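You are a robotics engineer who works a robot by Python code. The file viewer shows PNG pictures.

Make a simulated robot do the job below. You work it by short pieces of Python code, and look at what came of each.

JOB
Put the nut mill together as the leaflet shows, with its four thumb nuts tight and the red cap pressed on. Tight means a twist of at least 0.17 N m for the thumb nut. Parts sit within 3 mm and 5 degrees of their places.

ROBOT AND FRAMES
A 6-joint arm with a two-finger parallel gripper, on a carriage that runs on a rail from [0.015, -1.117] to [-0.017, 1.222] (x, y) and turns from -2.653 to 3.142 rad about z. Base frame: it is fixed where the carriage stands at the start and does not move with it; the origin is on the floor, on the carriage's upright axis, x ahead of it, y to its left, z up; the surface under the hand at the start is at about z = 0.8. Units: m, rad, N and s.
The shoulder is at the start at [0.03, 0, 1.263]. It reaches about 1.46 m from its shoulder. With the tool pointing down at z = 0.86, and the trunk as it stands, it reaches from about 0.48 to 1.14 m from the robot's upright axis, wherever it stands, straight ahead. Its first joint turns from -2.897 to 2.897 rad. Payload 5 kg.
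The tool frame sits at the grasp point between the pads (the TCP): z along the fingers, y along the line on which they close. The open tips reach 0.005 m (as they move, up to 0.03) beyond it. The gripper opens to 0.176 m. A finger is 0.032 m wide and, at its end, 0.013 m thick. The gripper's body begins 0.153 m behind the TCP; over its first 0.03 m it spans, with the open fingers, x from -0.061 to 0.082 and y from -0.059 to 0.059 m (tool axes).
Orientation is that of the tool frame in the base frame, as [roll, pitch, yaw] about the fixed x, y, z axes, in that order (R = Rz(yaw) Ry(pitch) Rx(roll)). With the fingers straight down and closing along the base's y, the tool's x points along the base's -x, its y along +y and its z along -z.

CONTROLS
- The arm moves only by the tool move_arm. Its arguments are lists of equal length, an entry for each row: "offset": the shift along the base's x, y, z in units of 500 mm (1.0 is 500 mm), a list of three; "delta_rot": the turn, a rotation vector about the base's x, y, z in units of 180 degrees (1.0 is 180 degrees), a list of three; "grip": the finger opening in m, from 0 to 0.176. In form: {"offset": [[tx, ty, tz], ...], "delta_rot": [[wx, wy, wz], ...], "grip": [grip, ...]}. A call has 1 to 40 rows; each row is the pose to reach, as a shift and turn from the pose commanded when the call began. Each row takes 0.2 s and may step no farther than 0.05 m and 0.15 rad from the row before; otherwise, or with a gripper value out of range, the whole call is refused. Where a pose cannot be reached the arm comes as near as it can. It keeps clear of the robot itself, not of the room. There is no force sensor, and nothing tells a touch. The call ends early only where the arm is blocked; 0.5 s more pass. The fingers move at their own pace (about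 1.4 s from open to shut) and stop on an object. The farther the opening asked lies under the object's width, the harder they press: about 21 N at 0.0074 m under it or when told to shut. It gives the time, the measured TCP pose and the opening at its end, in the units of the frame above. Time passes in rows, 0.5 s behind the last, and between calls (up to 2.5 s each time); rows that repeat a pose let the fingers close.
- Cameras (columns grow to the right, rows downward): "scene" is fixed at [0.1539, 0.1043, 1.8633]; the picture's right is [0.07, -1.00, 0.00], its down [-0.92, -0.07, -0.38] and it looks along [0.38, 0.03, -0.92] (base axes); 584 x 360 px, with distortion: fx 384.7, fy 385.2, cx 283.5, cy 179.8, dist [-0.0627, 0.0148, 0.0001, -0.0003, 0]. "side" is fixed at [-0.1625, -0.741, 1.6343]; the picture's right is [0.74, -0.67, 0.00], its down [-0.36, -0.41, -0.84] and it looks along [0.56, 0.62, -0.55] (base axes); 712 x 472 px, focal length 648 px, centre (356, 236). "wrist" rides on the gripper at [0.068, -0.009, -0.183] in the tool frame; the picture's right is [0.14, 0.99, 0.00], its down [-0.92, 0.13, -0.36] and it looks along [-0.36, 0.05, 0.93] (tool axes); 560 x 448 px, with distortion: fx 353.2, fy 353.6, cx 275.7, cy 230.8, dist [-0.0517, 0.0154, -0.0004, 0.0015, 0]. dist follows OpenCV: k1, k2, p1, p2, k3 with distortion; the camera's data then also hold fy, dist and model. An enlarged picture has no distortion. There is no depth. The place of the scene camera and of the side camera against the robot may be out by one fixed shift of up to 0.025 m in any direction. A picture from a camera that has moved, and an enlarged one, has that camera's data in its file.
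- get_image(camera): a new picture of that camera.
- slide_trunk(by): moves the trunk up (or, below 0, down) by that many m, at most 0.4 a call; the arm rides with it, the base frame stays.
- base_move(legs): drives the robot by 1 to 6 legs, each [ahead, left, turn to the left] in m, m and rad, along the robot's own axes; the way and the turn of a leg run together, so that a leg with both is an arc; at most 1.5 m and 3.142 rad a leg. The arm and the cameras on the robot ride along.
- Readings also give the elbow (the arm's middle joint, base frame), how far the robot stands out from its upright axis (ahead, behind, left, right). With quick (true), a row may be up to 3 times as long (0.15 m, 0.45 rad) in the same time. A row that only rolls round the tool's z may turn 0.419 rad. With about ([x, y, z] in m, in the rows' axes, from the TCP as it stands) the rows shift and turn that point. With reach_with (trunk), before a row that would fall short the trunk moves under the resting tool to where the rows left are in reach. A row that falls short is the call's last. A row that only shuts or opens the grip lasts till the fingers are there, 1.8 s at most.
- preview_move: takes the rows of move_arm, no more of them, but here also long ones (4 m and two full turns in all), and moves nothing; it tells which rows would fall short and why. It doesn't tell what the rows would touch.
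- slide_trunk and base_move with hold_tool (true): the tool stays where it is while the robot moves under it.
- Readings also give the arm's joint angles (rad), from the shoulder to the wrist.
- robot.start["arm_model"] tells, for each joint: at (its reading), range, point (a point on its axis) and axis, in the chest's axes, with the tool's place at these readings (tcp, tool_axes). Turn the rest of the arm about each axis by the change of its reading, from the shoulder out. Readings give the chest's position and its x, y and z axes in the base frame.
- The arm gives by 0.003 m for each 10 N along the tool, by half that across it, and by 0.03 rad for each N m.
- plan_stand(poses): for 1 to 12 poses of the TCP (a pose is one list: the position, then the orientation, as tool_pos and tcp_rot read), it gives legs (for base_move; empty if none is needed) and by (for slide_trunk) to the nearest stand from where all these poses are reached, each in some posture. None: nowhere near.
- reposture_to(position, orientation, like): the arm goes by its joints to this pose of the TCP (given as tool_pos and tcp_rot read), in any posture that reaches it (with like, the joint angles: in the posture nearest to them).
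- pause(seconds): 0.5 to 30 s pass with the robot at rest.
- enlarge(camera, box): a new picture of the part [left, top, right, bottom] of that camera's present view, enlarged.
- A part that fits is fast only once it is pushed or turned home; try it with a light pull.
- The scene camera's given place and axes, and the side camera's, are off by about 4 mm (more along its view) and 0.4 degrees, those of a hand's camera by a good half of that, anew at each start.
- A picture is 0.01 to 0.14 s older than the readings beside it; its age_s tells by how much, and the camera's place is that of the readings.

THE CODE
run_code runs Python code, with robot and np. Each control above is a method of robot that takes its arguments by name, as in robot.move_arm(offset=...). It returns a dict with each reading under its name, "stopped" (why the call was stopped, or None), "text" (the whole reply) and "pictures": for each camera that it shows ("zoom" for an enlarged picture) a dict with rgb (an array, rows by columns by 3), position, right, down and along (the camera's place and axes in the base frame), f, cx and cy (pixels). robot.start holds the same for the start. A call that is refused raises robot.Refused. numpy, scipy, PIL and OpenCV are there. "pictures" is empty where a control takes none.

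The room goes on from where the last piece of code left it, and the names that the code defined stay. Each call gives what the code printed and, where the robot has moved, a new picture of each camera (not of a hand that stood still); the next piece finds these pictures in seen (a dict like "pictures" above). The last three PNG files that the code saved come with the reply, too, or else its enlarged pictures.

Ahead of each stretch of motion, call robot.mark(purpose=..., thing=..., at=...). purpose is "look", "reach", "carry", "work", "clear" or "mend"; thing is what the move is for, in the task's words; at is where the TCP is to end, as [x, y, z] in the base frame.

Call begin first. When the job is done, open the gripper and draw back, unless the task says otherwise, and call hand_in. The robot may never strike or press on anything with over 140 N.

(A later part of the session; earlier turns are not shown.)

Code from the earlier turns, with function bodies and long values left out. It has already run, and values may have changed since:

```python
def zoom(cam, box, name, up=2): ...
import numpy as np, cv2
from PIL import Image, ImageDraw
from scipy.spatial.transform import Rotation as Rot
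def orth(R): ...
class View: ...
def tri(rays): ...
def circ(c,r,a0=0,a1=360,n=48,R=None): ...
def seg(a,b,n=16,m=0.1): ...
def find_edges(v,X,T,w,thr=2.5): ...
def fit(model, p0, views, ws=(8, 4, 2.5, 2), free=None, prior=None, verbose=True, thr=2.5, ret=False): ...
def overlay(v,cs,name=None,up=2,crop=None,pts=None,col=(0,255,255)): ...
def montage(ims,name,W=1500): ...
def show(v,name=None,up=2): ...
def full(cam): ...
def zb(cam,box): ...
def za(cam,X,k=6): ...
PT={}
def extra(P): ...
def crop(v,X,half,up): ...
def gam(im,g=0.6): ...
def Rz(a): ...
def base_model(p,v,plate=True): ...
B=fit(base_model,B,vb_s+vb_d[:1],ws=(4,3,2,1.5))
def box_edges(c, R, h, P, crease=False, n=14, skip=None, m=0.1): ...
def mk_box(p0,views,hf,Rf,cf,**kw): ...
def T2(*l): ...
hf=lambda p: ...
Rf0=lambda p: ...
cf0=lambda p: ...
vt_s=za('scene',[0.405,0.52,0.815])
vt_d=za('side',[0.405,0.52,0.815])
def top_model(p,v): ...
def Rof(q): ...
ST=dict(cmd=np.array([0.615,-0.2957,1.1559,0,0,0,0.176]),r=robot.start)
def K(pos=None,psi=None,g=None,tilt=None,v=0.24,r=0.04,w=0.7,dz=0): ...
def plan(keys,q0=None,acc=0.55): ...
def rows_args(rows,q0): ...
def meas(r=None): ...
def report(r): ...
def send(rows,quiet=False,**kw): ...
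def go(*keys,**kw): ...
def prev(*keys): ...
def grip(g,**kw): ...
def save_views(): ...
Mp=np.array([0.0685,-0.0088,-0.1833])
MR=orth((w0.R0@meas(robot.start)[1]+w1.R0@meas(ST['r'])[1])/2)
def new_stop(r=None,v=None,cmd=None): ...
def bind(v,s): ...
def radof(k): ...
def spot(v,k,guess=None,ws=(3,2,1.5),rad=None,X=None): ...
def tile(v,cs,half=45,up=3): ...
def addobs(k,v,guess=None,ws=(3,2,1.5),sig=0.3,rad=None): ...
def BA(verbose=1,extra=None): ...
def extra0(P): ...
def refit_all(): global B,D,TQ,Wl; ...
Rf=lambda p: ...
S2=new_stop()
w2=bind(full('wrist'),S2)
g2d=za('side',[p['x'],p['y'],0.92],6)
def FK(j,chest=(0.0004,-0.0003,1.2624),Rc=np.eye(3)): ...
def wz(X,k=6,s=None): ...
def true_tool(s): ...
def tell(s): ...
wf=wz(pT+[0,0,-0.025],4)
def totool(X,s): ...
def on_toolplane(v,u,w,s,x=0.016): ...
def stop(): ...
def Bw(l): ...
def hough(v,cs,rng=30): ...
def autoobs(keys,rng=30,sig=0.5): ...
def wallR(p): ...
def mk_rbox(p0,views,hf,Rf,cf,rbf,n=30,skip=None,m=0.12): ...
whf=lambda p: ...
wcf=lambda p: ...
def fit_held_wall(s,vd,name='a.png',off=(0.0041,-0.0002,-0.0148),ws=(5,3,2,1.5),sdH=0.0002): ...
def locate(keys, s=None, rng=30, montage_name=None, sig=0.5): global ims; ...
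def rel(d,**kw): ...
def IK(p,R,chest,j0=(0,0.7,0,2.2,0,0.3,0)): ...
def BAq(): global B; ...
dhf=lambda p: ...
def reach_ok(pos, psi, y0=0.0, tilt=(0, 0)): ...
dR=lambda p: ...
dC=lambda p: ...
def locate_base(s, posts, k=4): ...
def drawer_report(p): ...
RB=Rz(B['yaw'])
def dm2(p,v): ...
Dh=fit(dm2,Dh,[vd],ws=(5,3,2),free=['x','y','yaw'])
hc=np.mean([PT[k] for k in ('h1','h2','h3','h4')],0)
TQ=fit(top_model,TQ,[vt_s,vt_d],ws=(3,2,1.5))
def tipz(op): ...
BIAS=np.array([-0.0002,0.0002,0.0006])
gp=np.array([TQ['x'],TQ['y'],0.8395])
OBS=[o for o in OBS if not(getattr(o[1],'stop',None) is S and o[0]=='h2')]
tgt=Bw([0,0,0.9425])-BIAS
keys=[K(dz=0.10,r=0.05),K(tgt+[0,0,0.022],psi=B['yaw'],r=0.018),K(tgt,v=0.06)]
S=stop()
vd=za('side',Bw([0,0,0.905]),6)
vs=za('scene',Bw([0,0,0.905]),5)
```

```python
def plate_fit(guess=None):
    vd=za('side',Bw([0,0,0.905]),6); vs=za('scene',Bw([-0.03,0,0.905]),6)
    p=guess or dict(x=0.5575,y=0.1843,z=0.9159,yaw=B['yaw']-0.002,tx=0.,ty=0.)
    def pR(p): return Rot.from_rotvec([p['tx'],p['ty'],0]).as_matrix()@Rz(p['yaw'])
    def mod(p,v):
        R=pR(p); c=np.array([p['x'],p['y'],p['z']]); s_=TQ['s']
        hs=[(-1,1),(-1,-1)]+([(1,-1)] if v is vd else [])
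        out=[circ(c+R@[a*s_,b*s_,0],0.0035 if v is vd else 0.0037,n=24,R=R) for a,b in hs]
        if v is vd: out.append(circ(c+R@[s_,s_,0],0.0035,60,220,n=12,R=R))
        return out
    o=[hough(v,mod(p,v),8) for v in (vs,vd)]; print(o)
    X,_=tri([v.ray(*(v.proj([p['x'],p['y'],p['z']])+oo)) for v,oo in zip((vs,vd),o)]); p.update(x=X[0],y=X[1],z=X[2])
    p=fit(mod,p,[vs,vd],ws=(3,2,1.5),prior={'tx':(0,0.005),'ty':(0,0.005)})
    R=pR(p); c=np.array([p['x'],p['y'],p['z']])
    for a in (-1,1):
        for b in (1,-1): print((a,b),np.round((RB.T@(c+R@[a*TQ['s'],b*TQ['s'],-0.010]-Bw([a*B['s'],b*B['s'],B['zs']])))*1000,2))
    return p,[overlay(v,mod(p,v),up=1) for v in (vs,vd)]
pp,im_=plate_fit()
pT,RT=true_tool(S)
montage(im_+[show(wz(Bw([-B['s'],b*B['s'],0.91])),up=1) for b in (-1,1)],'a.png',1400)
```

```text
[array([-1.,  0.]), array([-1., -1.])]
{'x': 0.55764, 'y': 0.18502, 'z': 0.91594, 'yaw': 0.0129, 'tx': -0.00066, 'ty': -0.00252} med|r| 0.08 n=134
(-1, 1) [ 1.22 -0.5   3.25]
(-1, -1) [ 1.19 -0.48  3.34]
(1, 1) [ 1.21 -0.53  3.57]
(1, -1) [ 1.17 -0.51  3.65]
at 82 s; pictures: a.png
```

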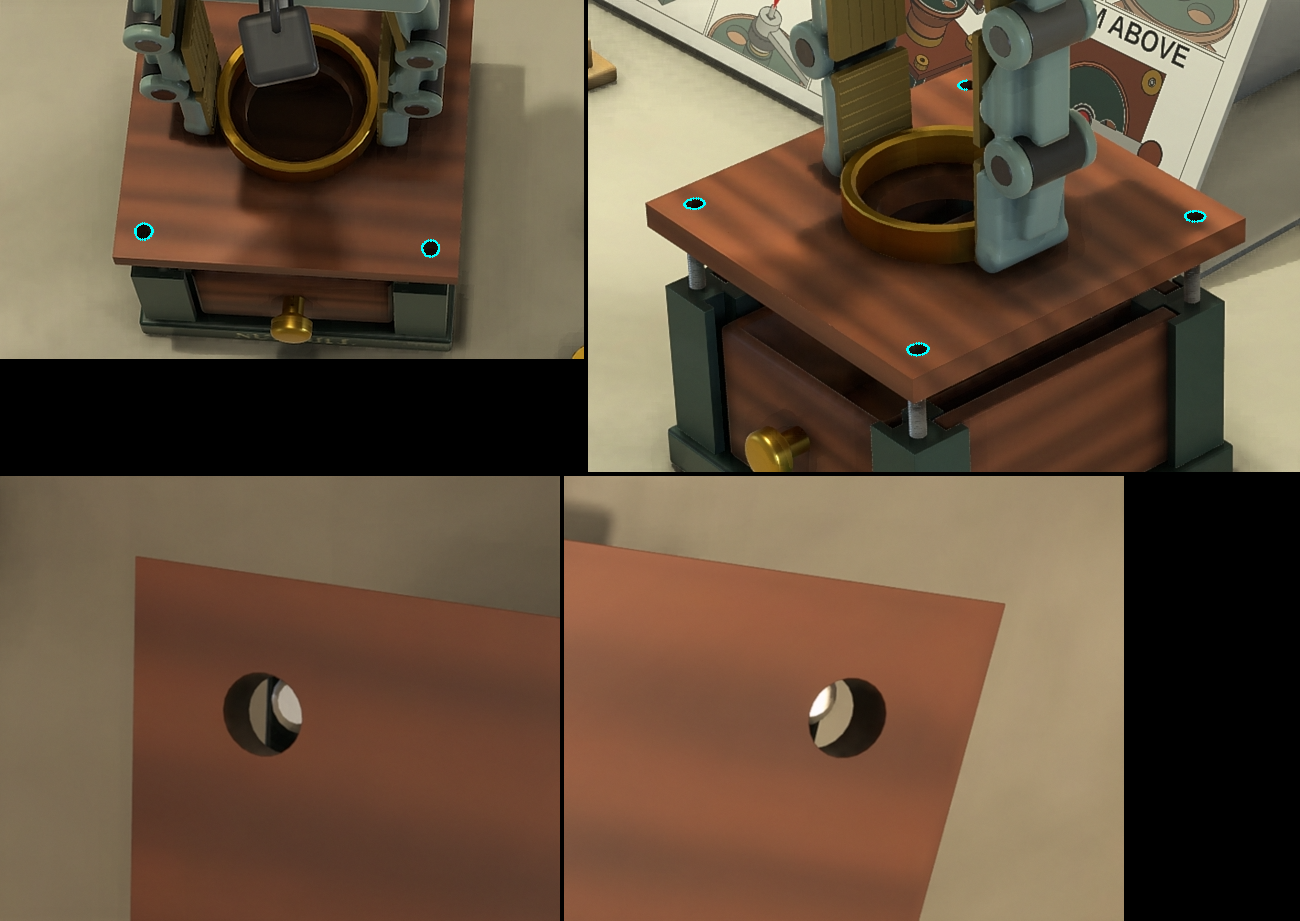

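```python
c=RB@[-0.0012,0.0005,0]
r=go(rel(c+[0,0,-0.0015],v=0.015,r=0.0008),rel(c+[0,0,-0.010],v=0.02))
S=stop(); S['loaded']=True
pp,im_=plate_fit(dict(pp,x=B['x'],y=B['y'],z=pp['z']-0.0095))
montage([show(wz(Bw([-B['s'],b*B['s'],0.905])),up=1) for b in (-1,1)],'a.png',1400)
```

```text
t=83.1 pos [0.557  0.1858 0.9343] err mm [1.5 0.  2.4] rot err mrad [ 2.6 -4.  -0.5] open 0.072 j [0.815, 0.604, 0.0, 1.714, 0.005, 0.824, -0.829] 
[array([-2.,  2.]), array([-4., -1.])]
{'x': 0.55544, 'y': 0.18642, 'z': 0.90711, 'yaw': 0.01298, 'tx': 0.00049, 'ty': -0.00848} med|r| 0.07 n=133
(-1, 1) [-0.9   0.95 -5.88]
(-1, -1) [-0.92  0.96 -5.93]
(1, 1) [-0.92  0.92 -4.82]
(1, -1) [-0.94  0.94 -4.87]
at 83 s; pictures: scene, wrist, side, a.png
```

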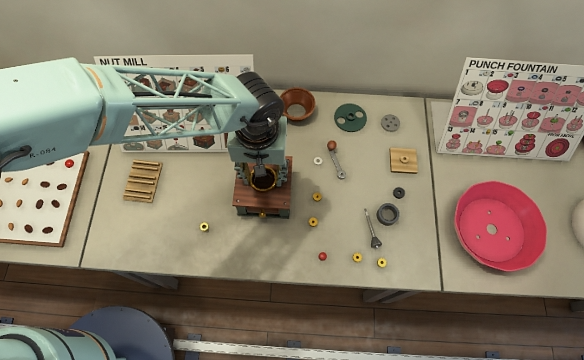

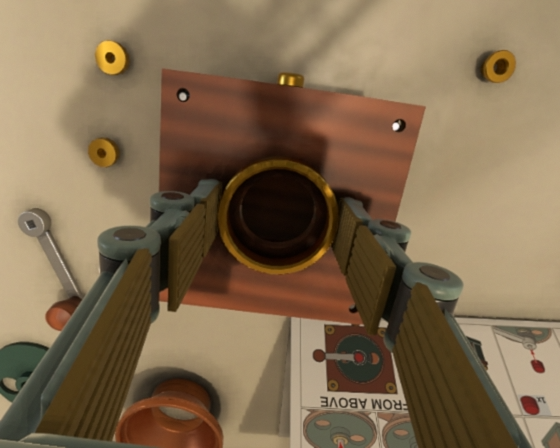

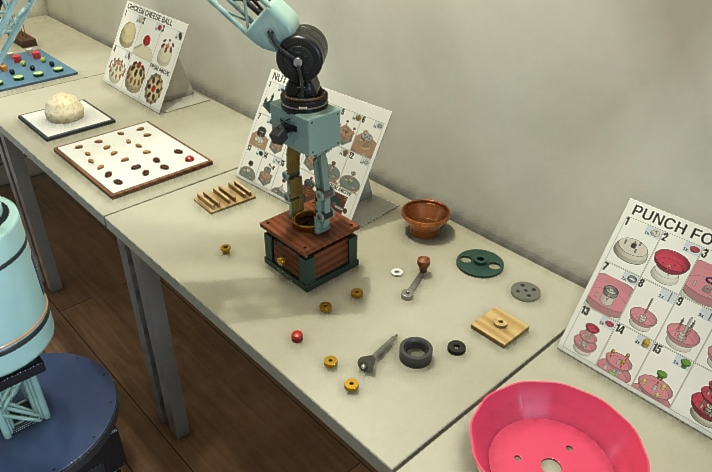

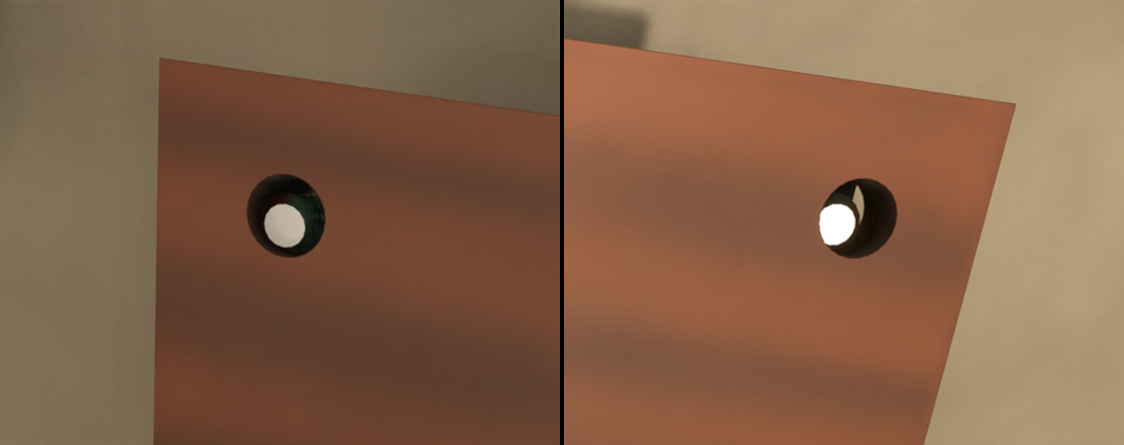

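```python
c=RB@[0.0007,-0.0007,0]
r=go(rel(c+[0,0,-0.004],v=0.025,r=0.002),rel(c+[0,0,-0.0155],v=0.025))
vd=za('side',Bw([0,0,0.89]),6); vs=za('scene',Bw([-0.03,0,0.89]),6)
for k in ('studFL','studFR','studBR'):
    uv,rr,q,cs=spot(vd,k); print(k,np.round(uv-vd.proj(PT[k]),2),round(q,2))
for k in ('studFL','studFR'):
    uv,rr,q,cs=spot(vs,k); print(k,np.round(uv-vs.proj(PT[k]),2),round(q,2))
show(vd,'a.png',up=2)
# nut shape
vn=za('side',PT['nutB'],6); im,o=crop(vn,PT['nutB']-[0,0,0.006],60,6); im.save('b.png')
```

```text
t=84.3 pos [0.5561 0.1854 0.9183] err mm [-0.1  0.3  1.9] rot err mrad [ 2.6 -2.  -0.6] open 0.072 j [0.815, 0.62, 0.0, 1.723, 0.003, 0.801, -0.829] 
studFL [ 0.16 -0.06] 0.15
studFR [-0.1  -0.66] 0.18
studBR [ 0.2  -0.18] 0.13
studFL [ 0.1  -0.23] 0.05
studFR [ 0.25 -0.18] 0.07
at 84 s; pictures: scene, wrist, side, a.png, b.png
```

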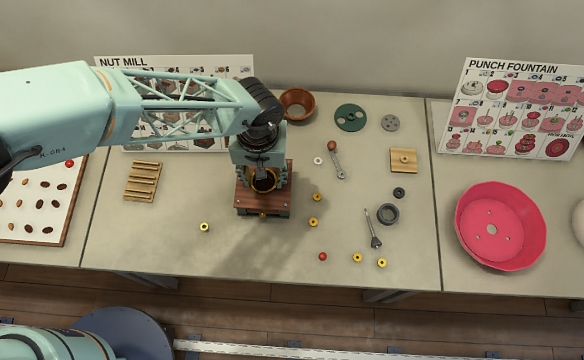

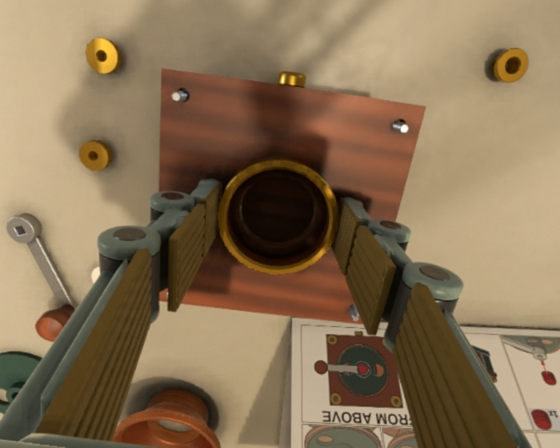

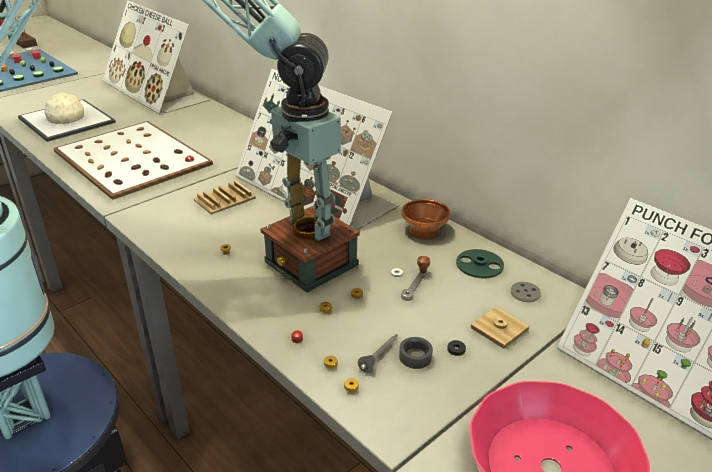

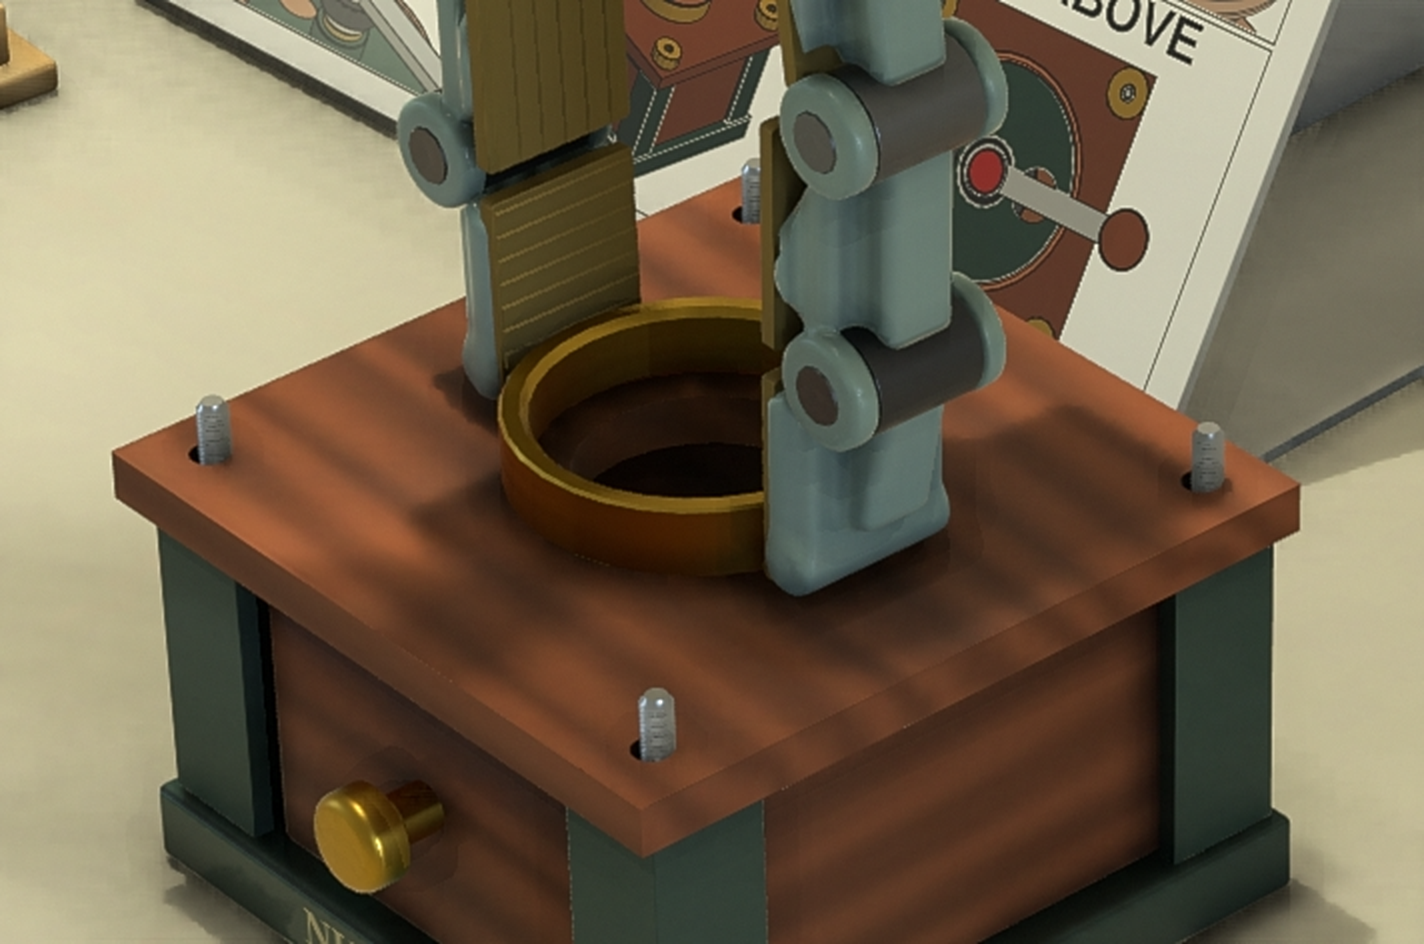

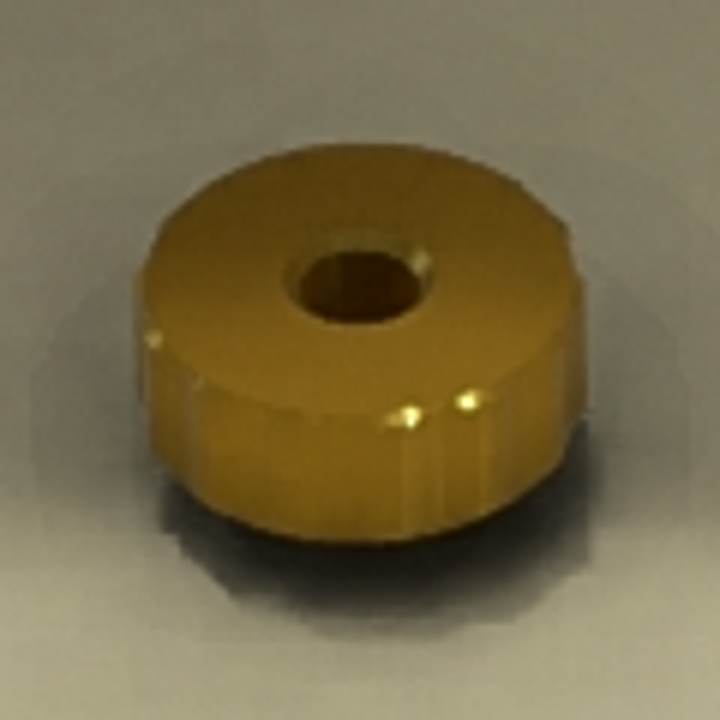

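```python
ZT=0.8039
def azim(p): 
    c=ST['r']['chest position']; return np.arctan2(p[1]-c[1],p[0]-c[0])
robot.mark(purpose='clear',thing='top plate',at=(ST['cmd'][:3]+[0,0,0.04]).tolist())
grip(0.084)
gp=np.array([PT['nutB'][0],PT['nutB'][1],ZT+0.026])
robot.mark(purpose='reach',thing='first thumb nut',at=gp.tolist())
ps=azim(gp)+2.9
keys=[K(dz=0.045,r=0.02),K([gp[0],gp[1],0.955],psi=ps-0.35,g=0.042,r=0.03),K(gp+[0,0,0.03]-BIAS,psi=ps,r=0.01),K(gp-BIAS,v=0.06)]
go(*keys)
S=stop(); locate(['nutB','nutA','nutC','studFR','studFL'])
print(np.round(totool(PT['nutB'],S)*1000,1))
montage([show(za('side',gp),up=1),show(za('scene',gp),up=1)],'a.png')
```

```text
t=85.0 pos [0.5559 0.1855 0.917 ] err mm [-0.3  0.4  0.6] rot err mrad [ 3.6 -2.  -0.6] open 0.0832 j [0.815, 0.621, 0.0, 1.721, 0.005, 0.799, -0.829] 
t=89.2 pos [0.4773 0.0433 0.83  ] err mm [-0.3  1.3  0.7] rot err mrad [ 1.7  1.3 -7. ] open 0.0418 j [0.997, 0.784, 0.0, 1.597, -0.005, 0.764, -2.918] 
locate [('nutB', np.float64(0.4)), ('nutA', np.float64(0.1)), ('nutC', np.float64(0.2)), ('studFR', np.float64(0.1))] []
stop 22 true TCP [0.4764 0.0443 0.8295] minus cmd [-1.14  2.29  0.16] rot [ 0.3  4.  -6.4]
[ 2.3 -0.2 12.8]
at 89 s; pictures: scene, wrist, side, a.png
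```

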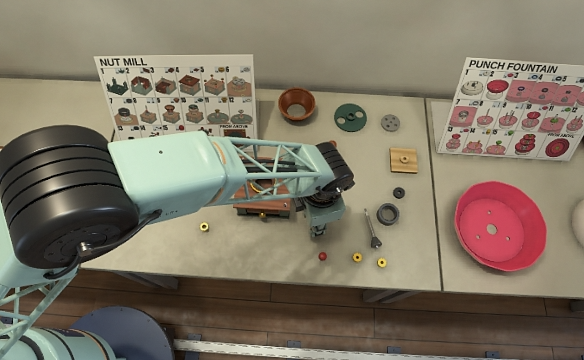

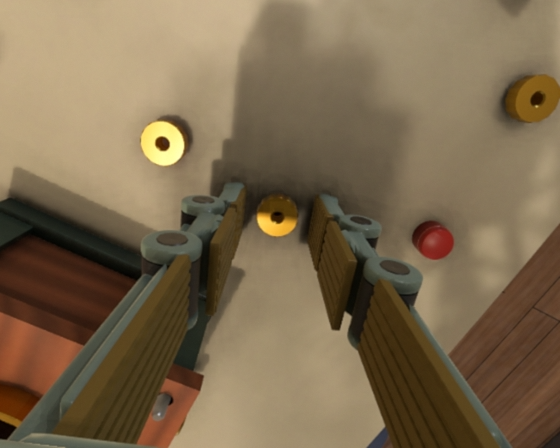

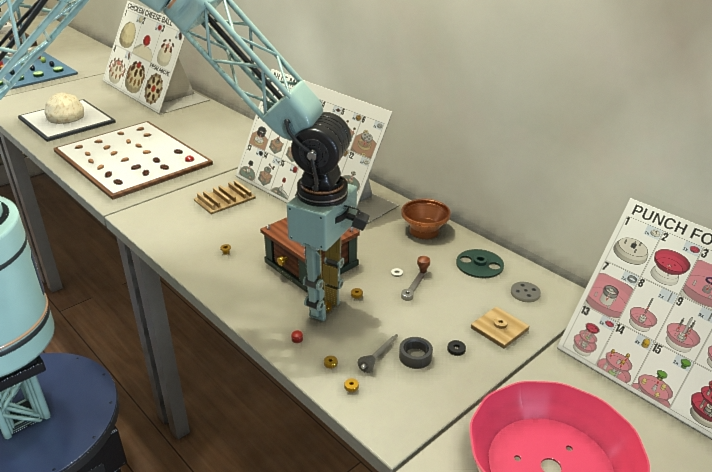

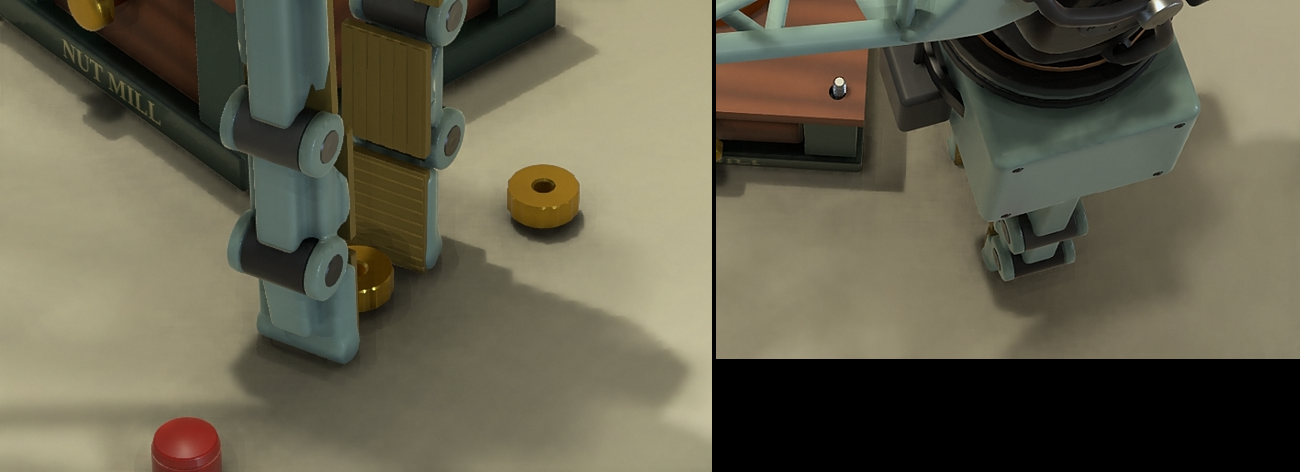

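```python
pT,RT=true_tool(S)
wv=wz(pT+RT@[0,0,0.015],4.0); vd=za('side',pT+[0,0,-0.005],6)
def finger_curves(p,s):
    pT,RT=true_tool(s); out=[]
    return out
pts=[pT+RT@[sx*0.016,sy*0.0209,0.0232] for sx in (1,-1) for sy in (1,-1)]
gam(overlay(wv,[],up=3,pts=pts),0.7).save('a.png')
im=overlay(vd,[],up=4,pts=pts); u,w=vd.proj(pT+[0,0,-0.005])*4; gam(im.crop([int(u)-600,int(w)-600,int(u)+600,int(w)+500]),0.7).save('b.png'); print(int(u)-600,int(w)-600)
```

```text
820 343
at 89 s; pictures: a.png, b.png
```

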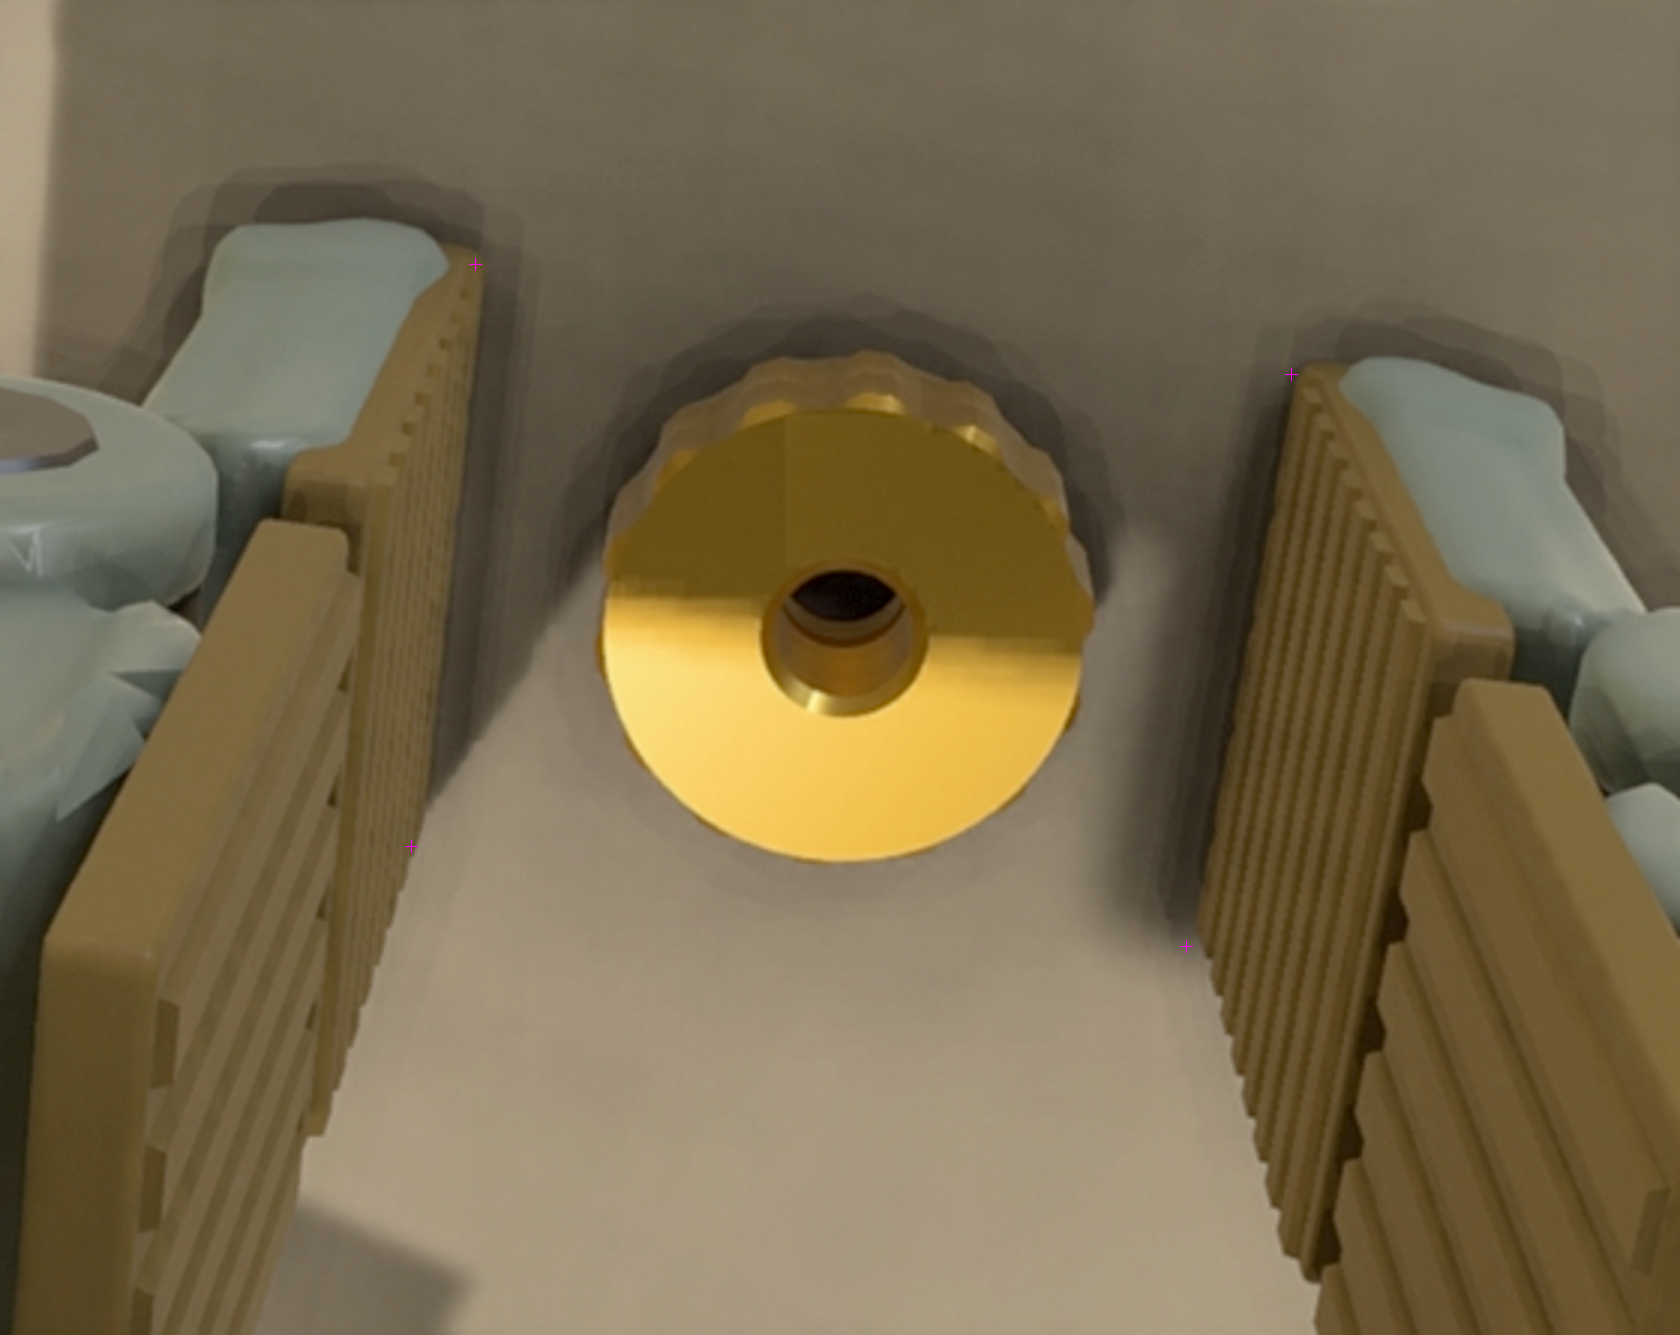

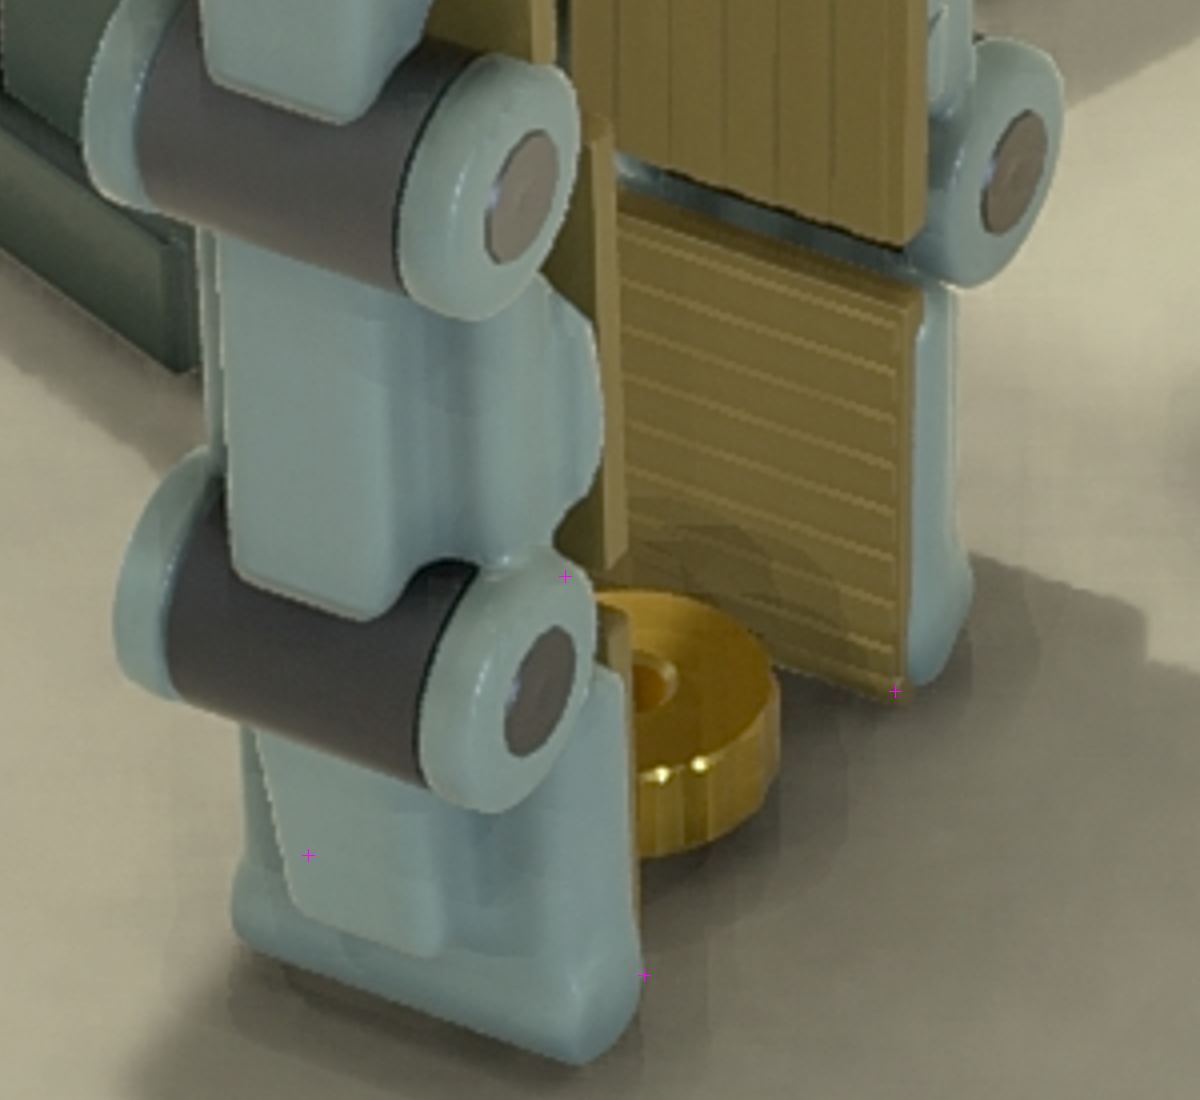

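```python
AX=np.array([0.0008,0.00055,0.0])
def true_tool(s):
    d=s['dP']; P=s['P0']+s['R0'].T@d[:3]; Rc=Rot.from_rotvec(d[3:]).as_matrix()@s['R0']
    R=Rc.T@MR; return P-R@(Mp-AX),R
pT,RT=true_tool(S); o=totool(PT['nutB'],S); print(o)
c=RT@[o[0]*0.75,o[1]*0.5,0]
go(rel([c[0],c[1],0],g=0.032)); grip(0.012)
S=stop(); locate(['nutA','nutC','studFR'])
def held_circle(s,ztool,rads,k=6,guess=(0,0),rng=40,name=None,a=(0,360)):
    # centre (tool frame) of concentric circles lying in the plane z_tool=ztool
    pT,RT=true_tool(s); v=wz(pT+RT@[guess[0],guess[1],ztool],k,s)
    mod=lambda p,v:[circ(pT+RT@[p['x'],p['y'],ztool],p['r%d'%i],a[0],a[1],n=48,R=RT) for i in range(len(rads))]
    p=dict(x=guess[0],y=guess[1],**{'r%d'%i:r for i,r in enumerate(rads)})
    o=hough(v,mod(p,v),rng); P,d=v.ray(*(v.proj(pT+RT@[guess[0],guess[1],ztool])+o)); L=RT.T@(P-pT); dl=RT.T@d; L=L+dl*(ztool-L[2])/dl[2]; p.update(x=L[0],y=L[1])
    p=fit(mod,p,[v],ws=(4,2.5,1.5),verbose=False); print('held',{k:round(x*1000,2) for k,x in p.items()})
    im=overlay(v,mod(p,v),up=1)
    if name: im.save(name)
    return p,im
p,im=held_circle(S,0.0128,[0.00415,0.0119],name='a.png')
```

```text
[ 0.0015 -0.0008  0.0128]
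t=90.0 pos [0.4788 0.0409 0.8299] err mm [ 0.5 -0.2  0.6] rot err mrad [ 1.9  3.5 -1. ] open 0.0316 j [0.997, 0.785, 0.0, 1.593, -0.005, 0.766, -2.922] 
t=90.8 pos [0.4789 0.0409 0.8298] err mm [ 0.6 -0.2  0.5] rot err mrad [ 1.9  3.5 -1. ] open 0.0231 j [0.997, 0.785, 0.0, 1.593, -0.005, 0.766, -2.922] 
locate [('nutA', np.float64(0.0)), ('nutC', np.float64(0.0))] ['studFR:wr r=1.86 q=9.00 X']
stop 23 true TCP [0.4777 0.0418 0.8293] minus cmd [-0.67  0.76  0.02] rot [ 1.4  3.8 -1.9]
held {'x': -0.32, 'y': -0.05, 'r0': 4.17, 'r1': 11.86}
at 91 s; pictures: scene, wrist, side, a.png
```

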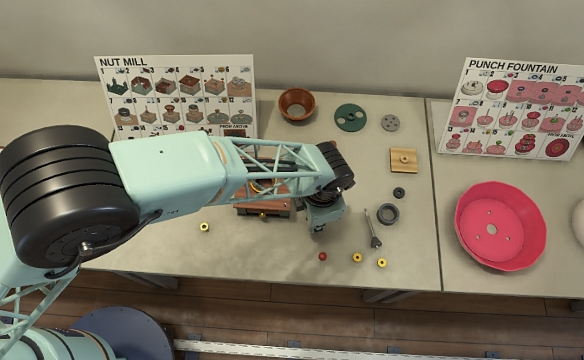

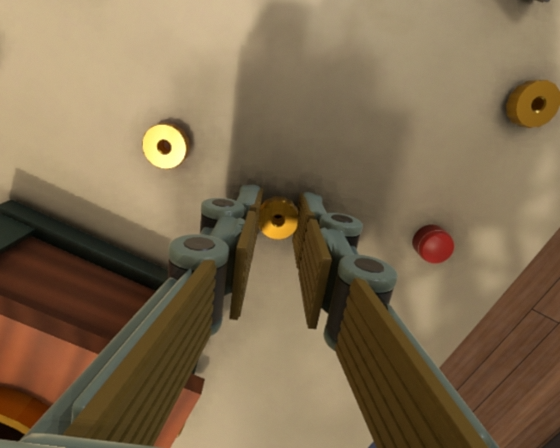

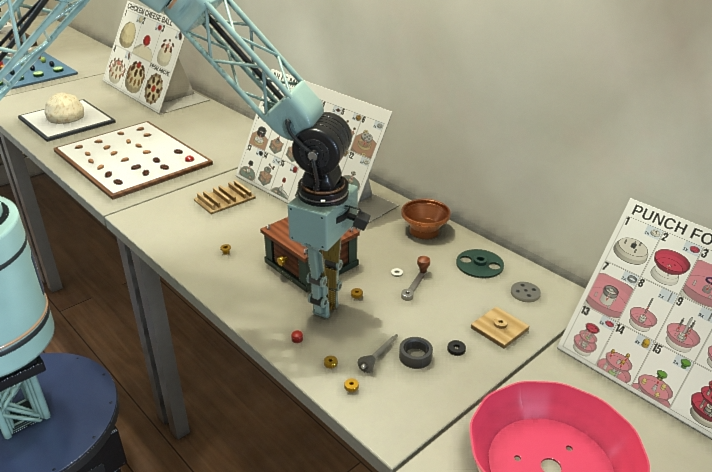

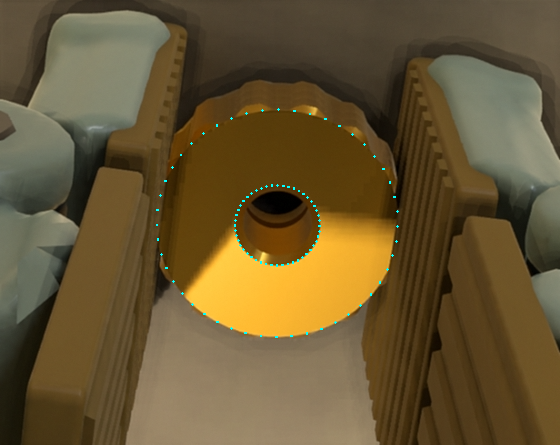

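```python
def carry_nut(stud,name):
    X=PT[stud]; tgt=np.array([X[0],X[1],X[2]+0.0285])-BIAS
    robot.mark(purpose='carry',thing=name,at=[X[0],X[1],0.92])
    up=0.958-ST['cmd'][2]
    go(K(dz=up,r=0.04),K([tgt[0],tgt[1],0.958],psi=azim(X)+2.92,r=0.018),K(tgt+[0,0,0.006],v=0.06,r=0.002),K(tgt,v=0.015))
carry_nut('studFR','first thumb nut')
S=stop(); locate(['nutA','studBR','studFL','washer','studBL'])
p,im=held_circle(S,0.0128,[0.00415,0.0119])
pT,RT=true_tool(S); print('nut axis - stud',np.round((pT+RT@[p['x'],p['y'],0.0256]-PT['studFR'])*1000,2))
montage([im,show(za('side',PT['studFR']),up=1),show(za('scene',PT['studFR']),up=1)],'a.png')
```

```text
t=93.1 pos [0.4952 0.1222 0.9329] err mm [0.2 0.3 2.4] rot err mrad [-1.1  2.3  1.4] open 0.0231 j [0.925, 0.618, 0.0, 1.688, -0.003, 0.836, -2.948] 
locate [('nutA', np.float64(0.1)), ('studBR', np.float64(0.1)), ('studBL', np.float64(0.0))] ['studFL:wr r=1.91 q=9.00 X']
stop 24 true TCP [0.4939 0.1216 0.9319] minus cmd [-1.06 -0.37  1.42] rot [-1.2  2.3  1.1]
held {'x': -0.32, 'y': -0.04, 'r0': 4.18, 'r1': 11.86}
nut axis - stud [-1.03 -0.3   3.72]
at 93 s; pictures: scene, wrist, side, a.png
```

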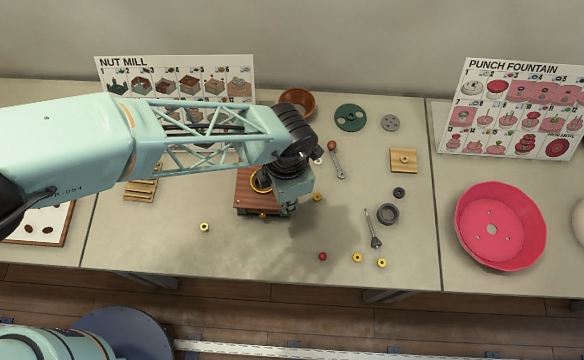

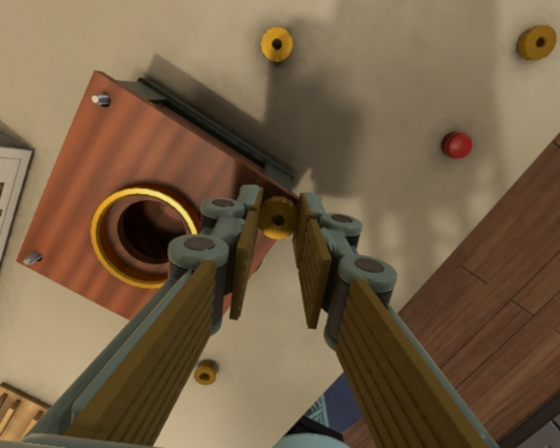

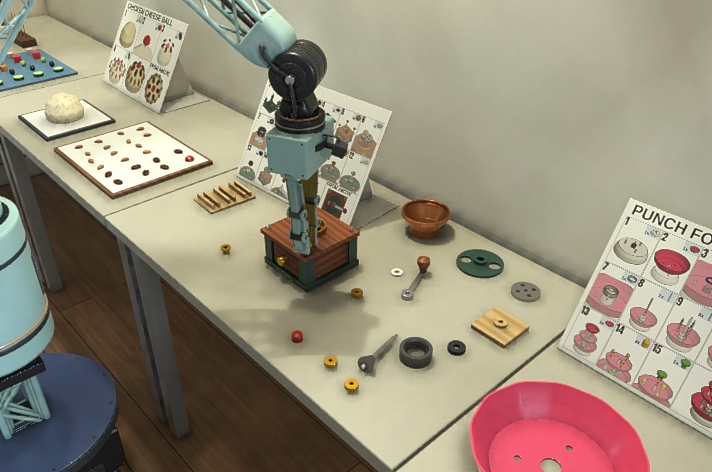

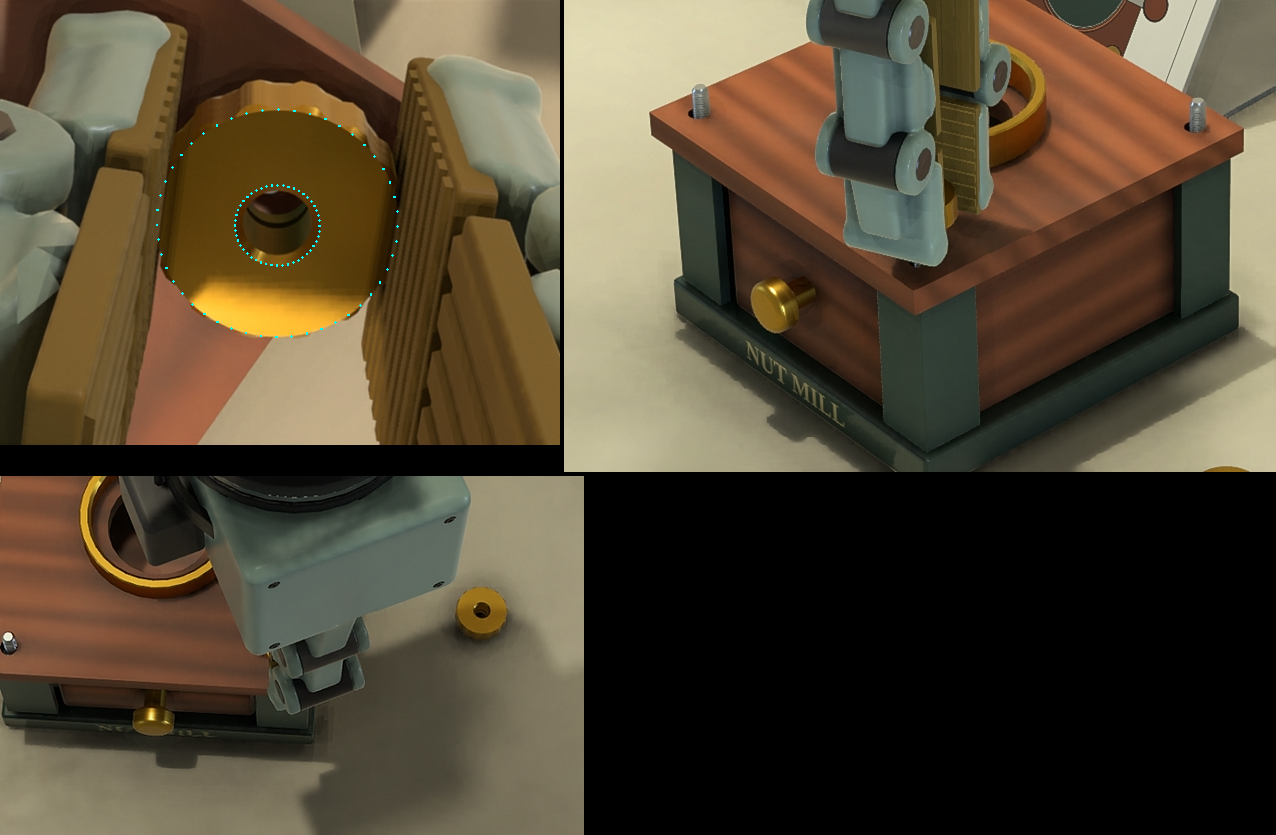

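```python
c=np.array([0.0007,0.0002,0])
r=go(rel(c+[0,0,-0.002],v=0.015,r=0.001),rel(c+[0,0,-0.009],v=0.015))
def nut_state(stud,keys,img=True):
    S=stop(); S['loaded']=True; locate(keys)
    p,im=held_circle(S,0.0128,[0.00415,0.0119])
    pT,RT=true_tool(S); print('nut bottom - stud top',np.round((pT+RT@[p['x'],p['y'],0.0256]-PT[stud])*1000,2))
    if img: montage([im,show(za('side',PT[stud]),up=1)],'a.png')
    return S,p
S,p=nut_state('studFR',['nutA','studBR','studBL'])
```

```text
t=94.2 pos [0.4962 0.121  0.9231] err mm [ 0.5 -1.1  1.6] rot err mrad [-1.1  2.3  1.4] open 0.0231 j [0.923, 0.627, 0.0, 1.695, -0.003, 0.82, -2.946] 
locate [('nutA', np.float64(0.0)), ('studBR', np.float64(0.1)), ('studBL', np.float64(0.1))] []
stop 25 true TCP [0.495  0.1222 0.9223] minus cmd [-0.65  0.09  0.87] rot [-0.8  2.   1.1]
held {'x': -0.32, 'y': -0.03, 'r0': 4.18, 'r1': 11.86}
nut bottom - stud top [ 0.09  0.38 -5.83]
at 94 s; pictures: scene, wrist, side, a.png
```

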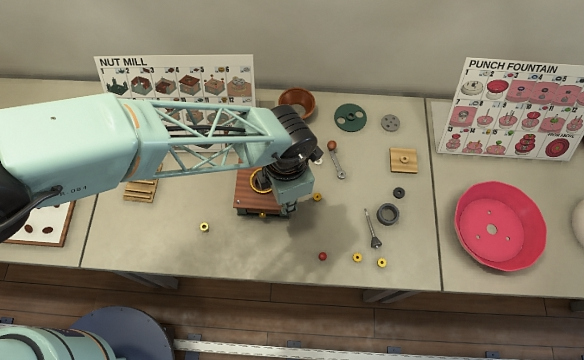

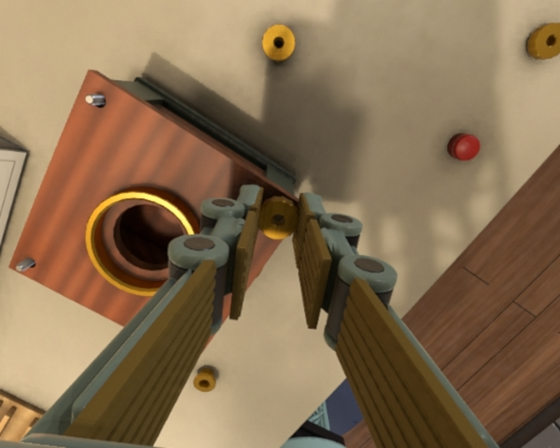

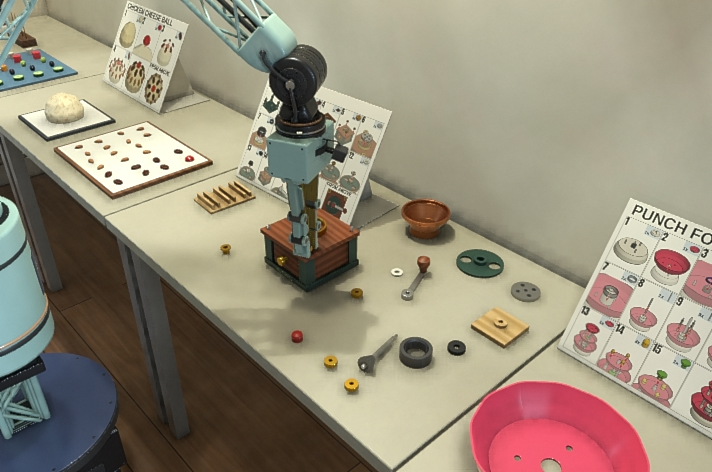

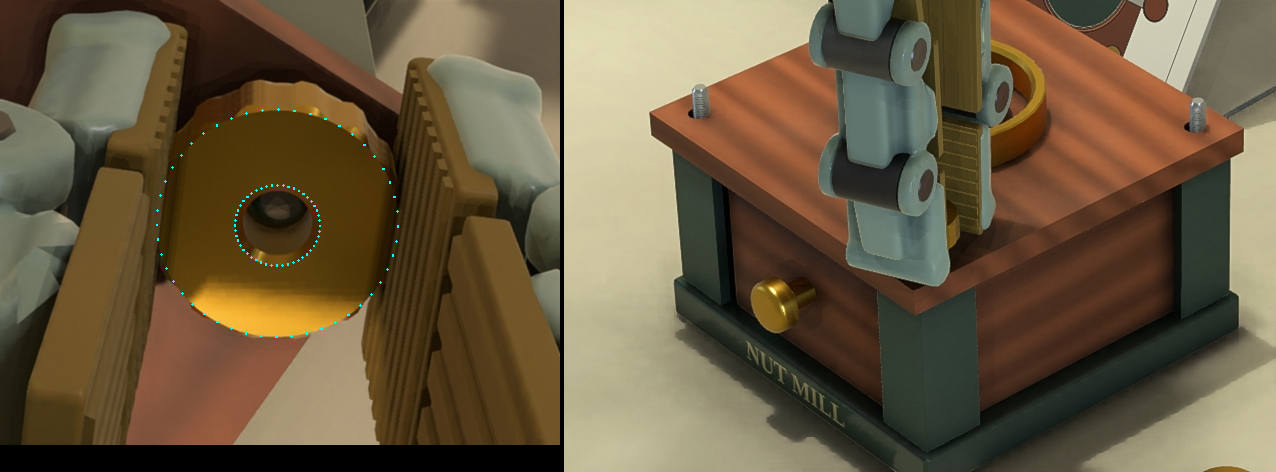

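```python
r=go(rel([0,-0.0002,-0.0052],v=0.012))
S,p=nut_state('studFR',['nutA','studBR','studBL'])
```

```text
t=95.0 pos [0.4959 0.1207 0.9214] err mm [ 0.2 -1.2  5.1] rot err mrad [-1.1  2.3  1.4] open 0.0231 j [0.923, 0.628, 0.0, 1.696, -0.003, 0.817, -2.948] 
locate [('nutA', np.float64(0.2)), ('studBR', np.float64(0.2)), ('studBL', np.float64(0.2))] []
stop 26 true TCP [0.4947 0.1222 0.9206] minus cmd [-0.94  0.23  4.39] rot [-1.3  2.3  1.3]
held {'x': -0.25, 'y': -0.05, 'r0': 4.2, 'r1': 11.92}
nut bottom - stud top [-0.17  0.25 -7.51]
at 95 s; pictures: scene, wrist, side, a.png
```

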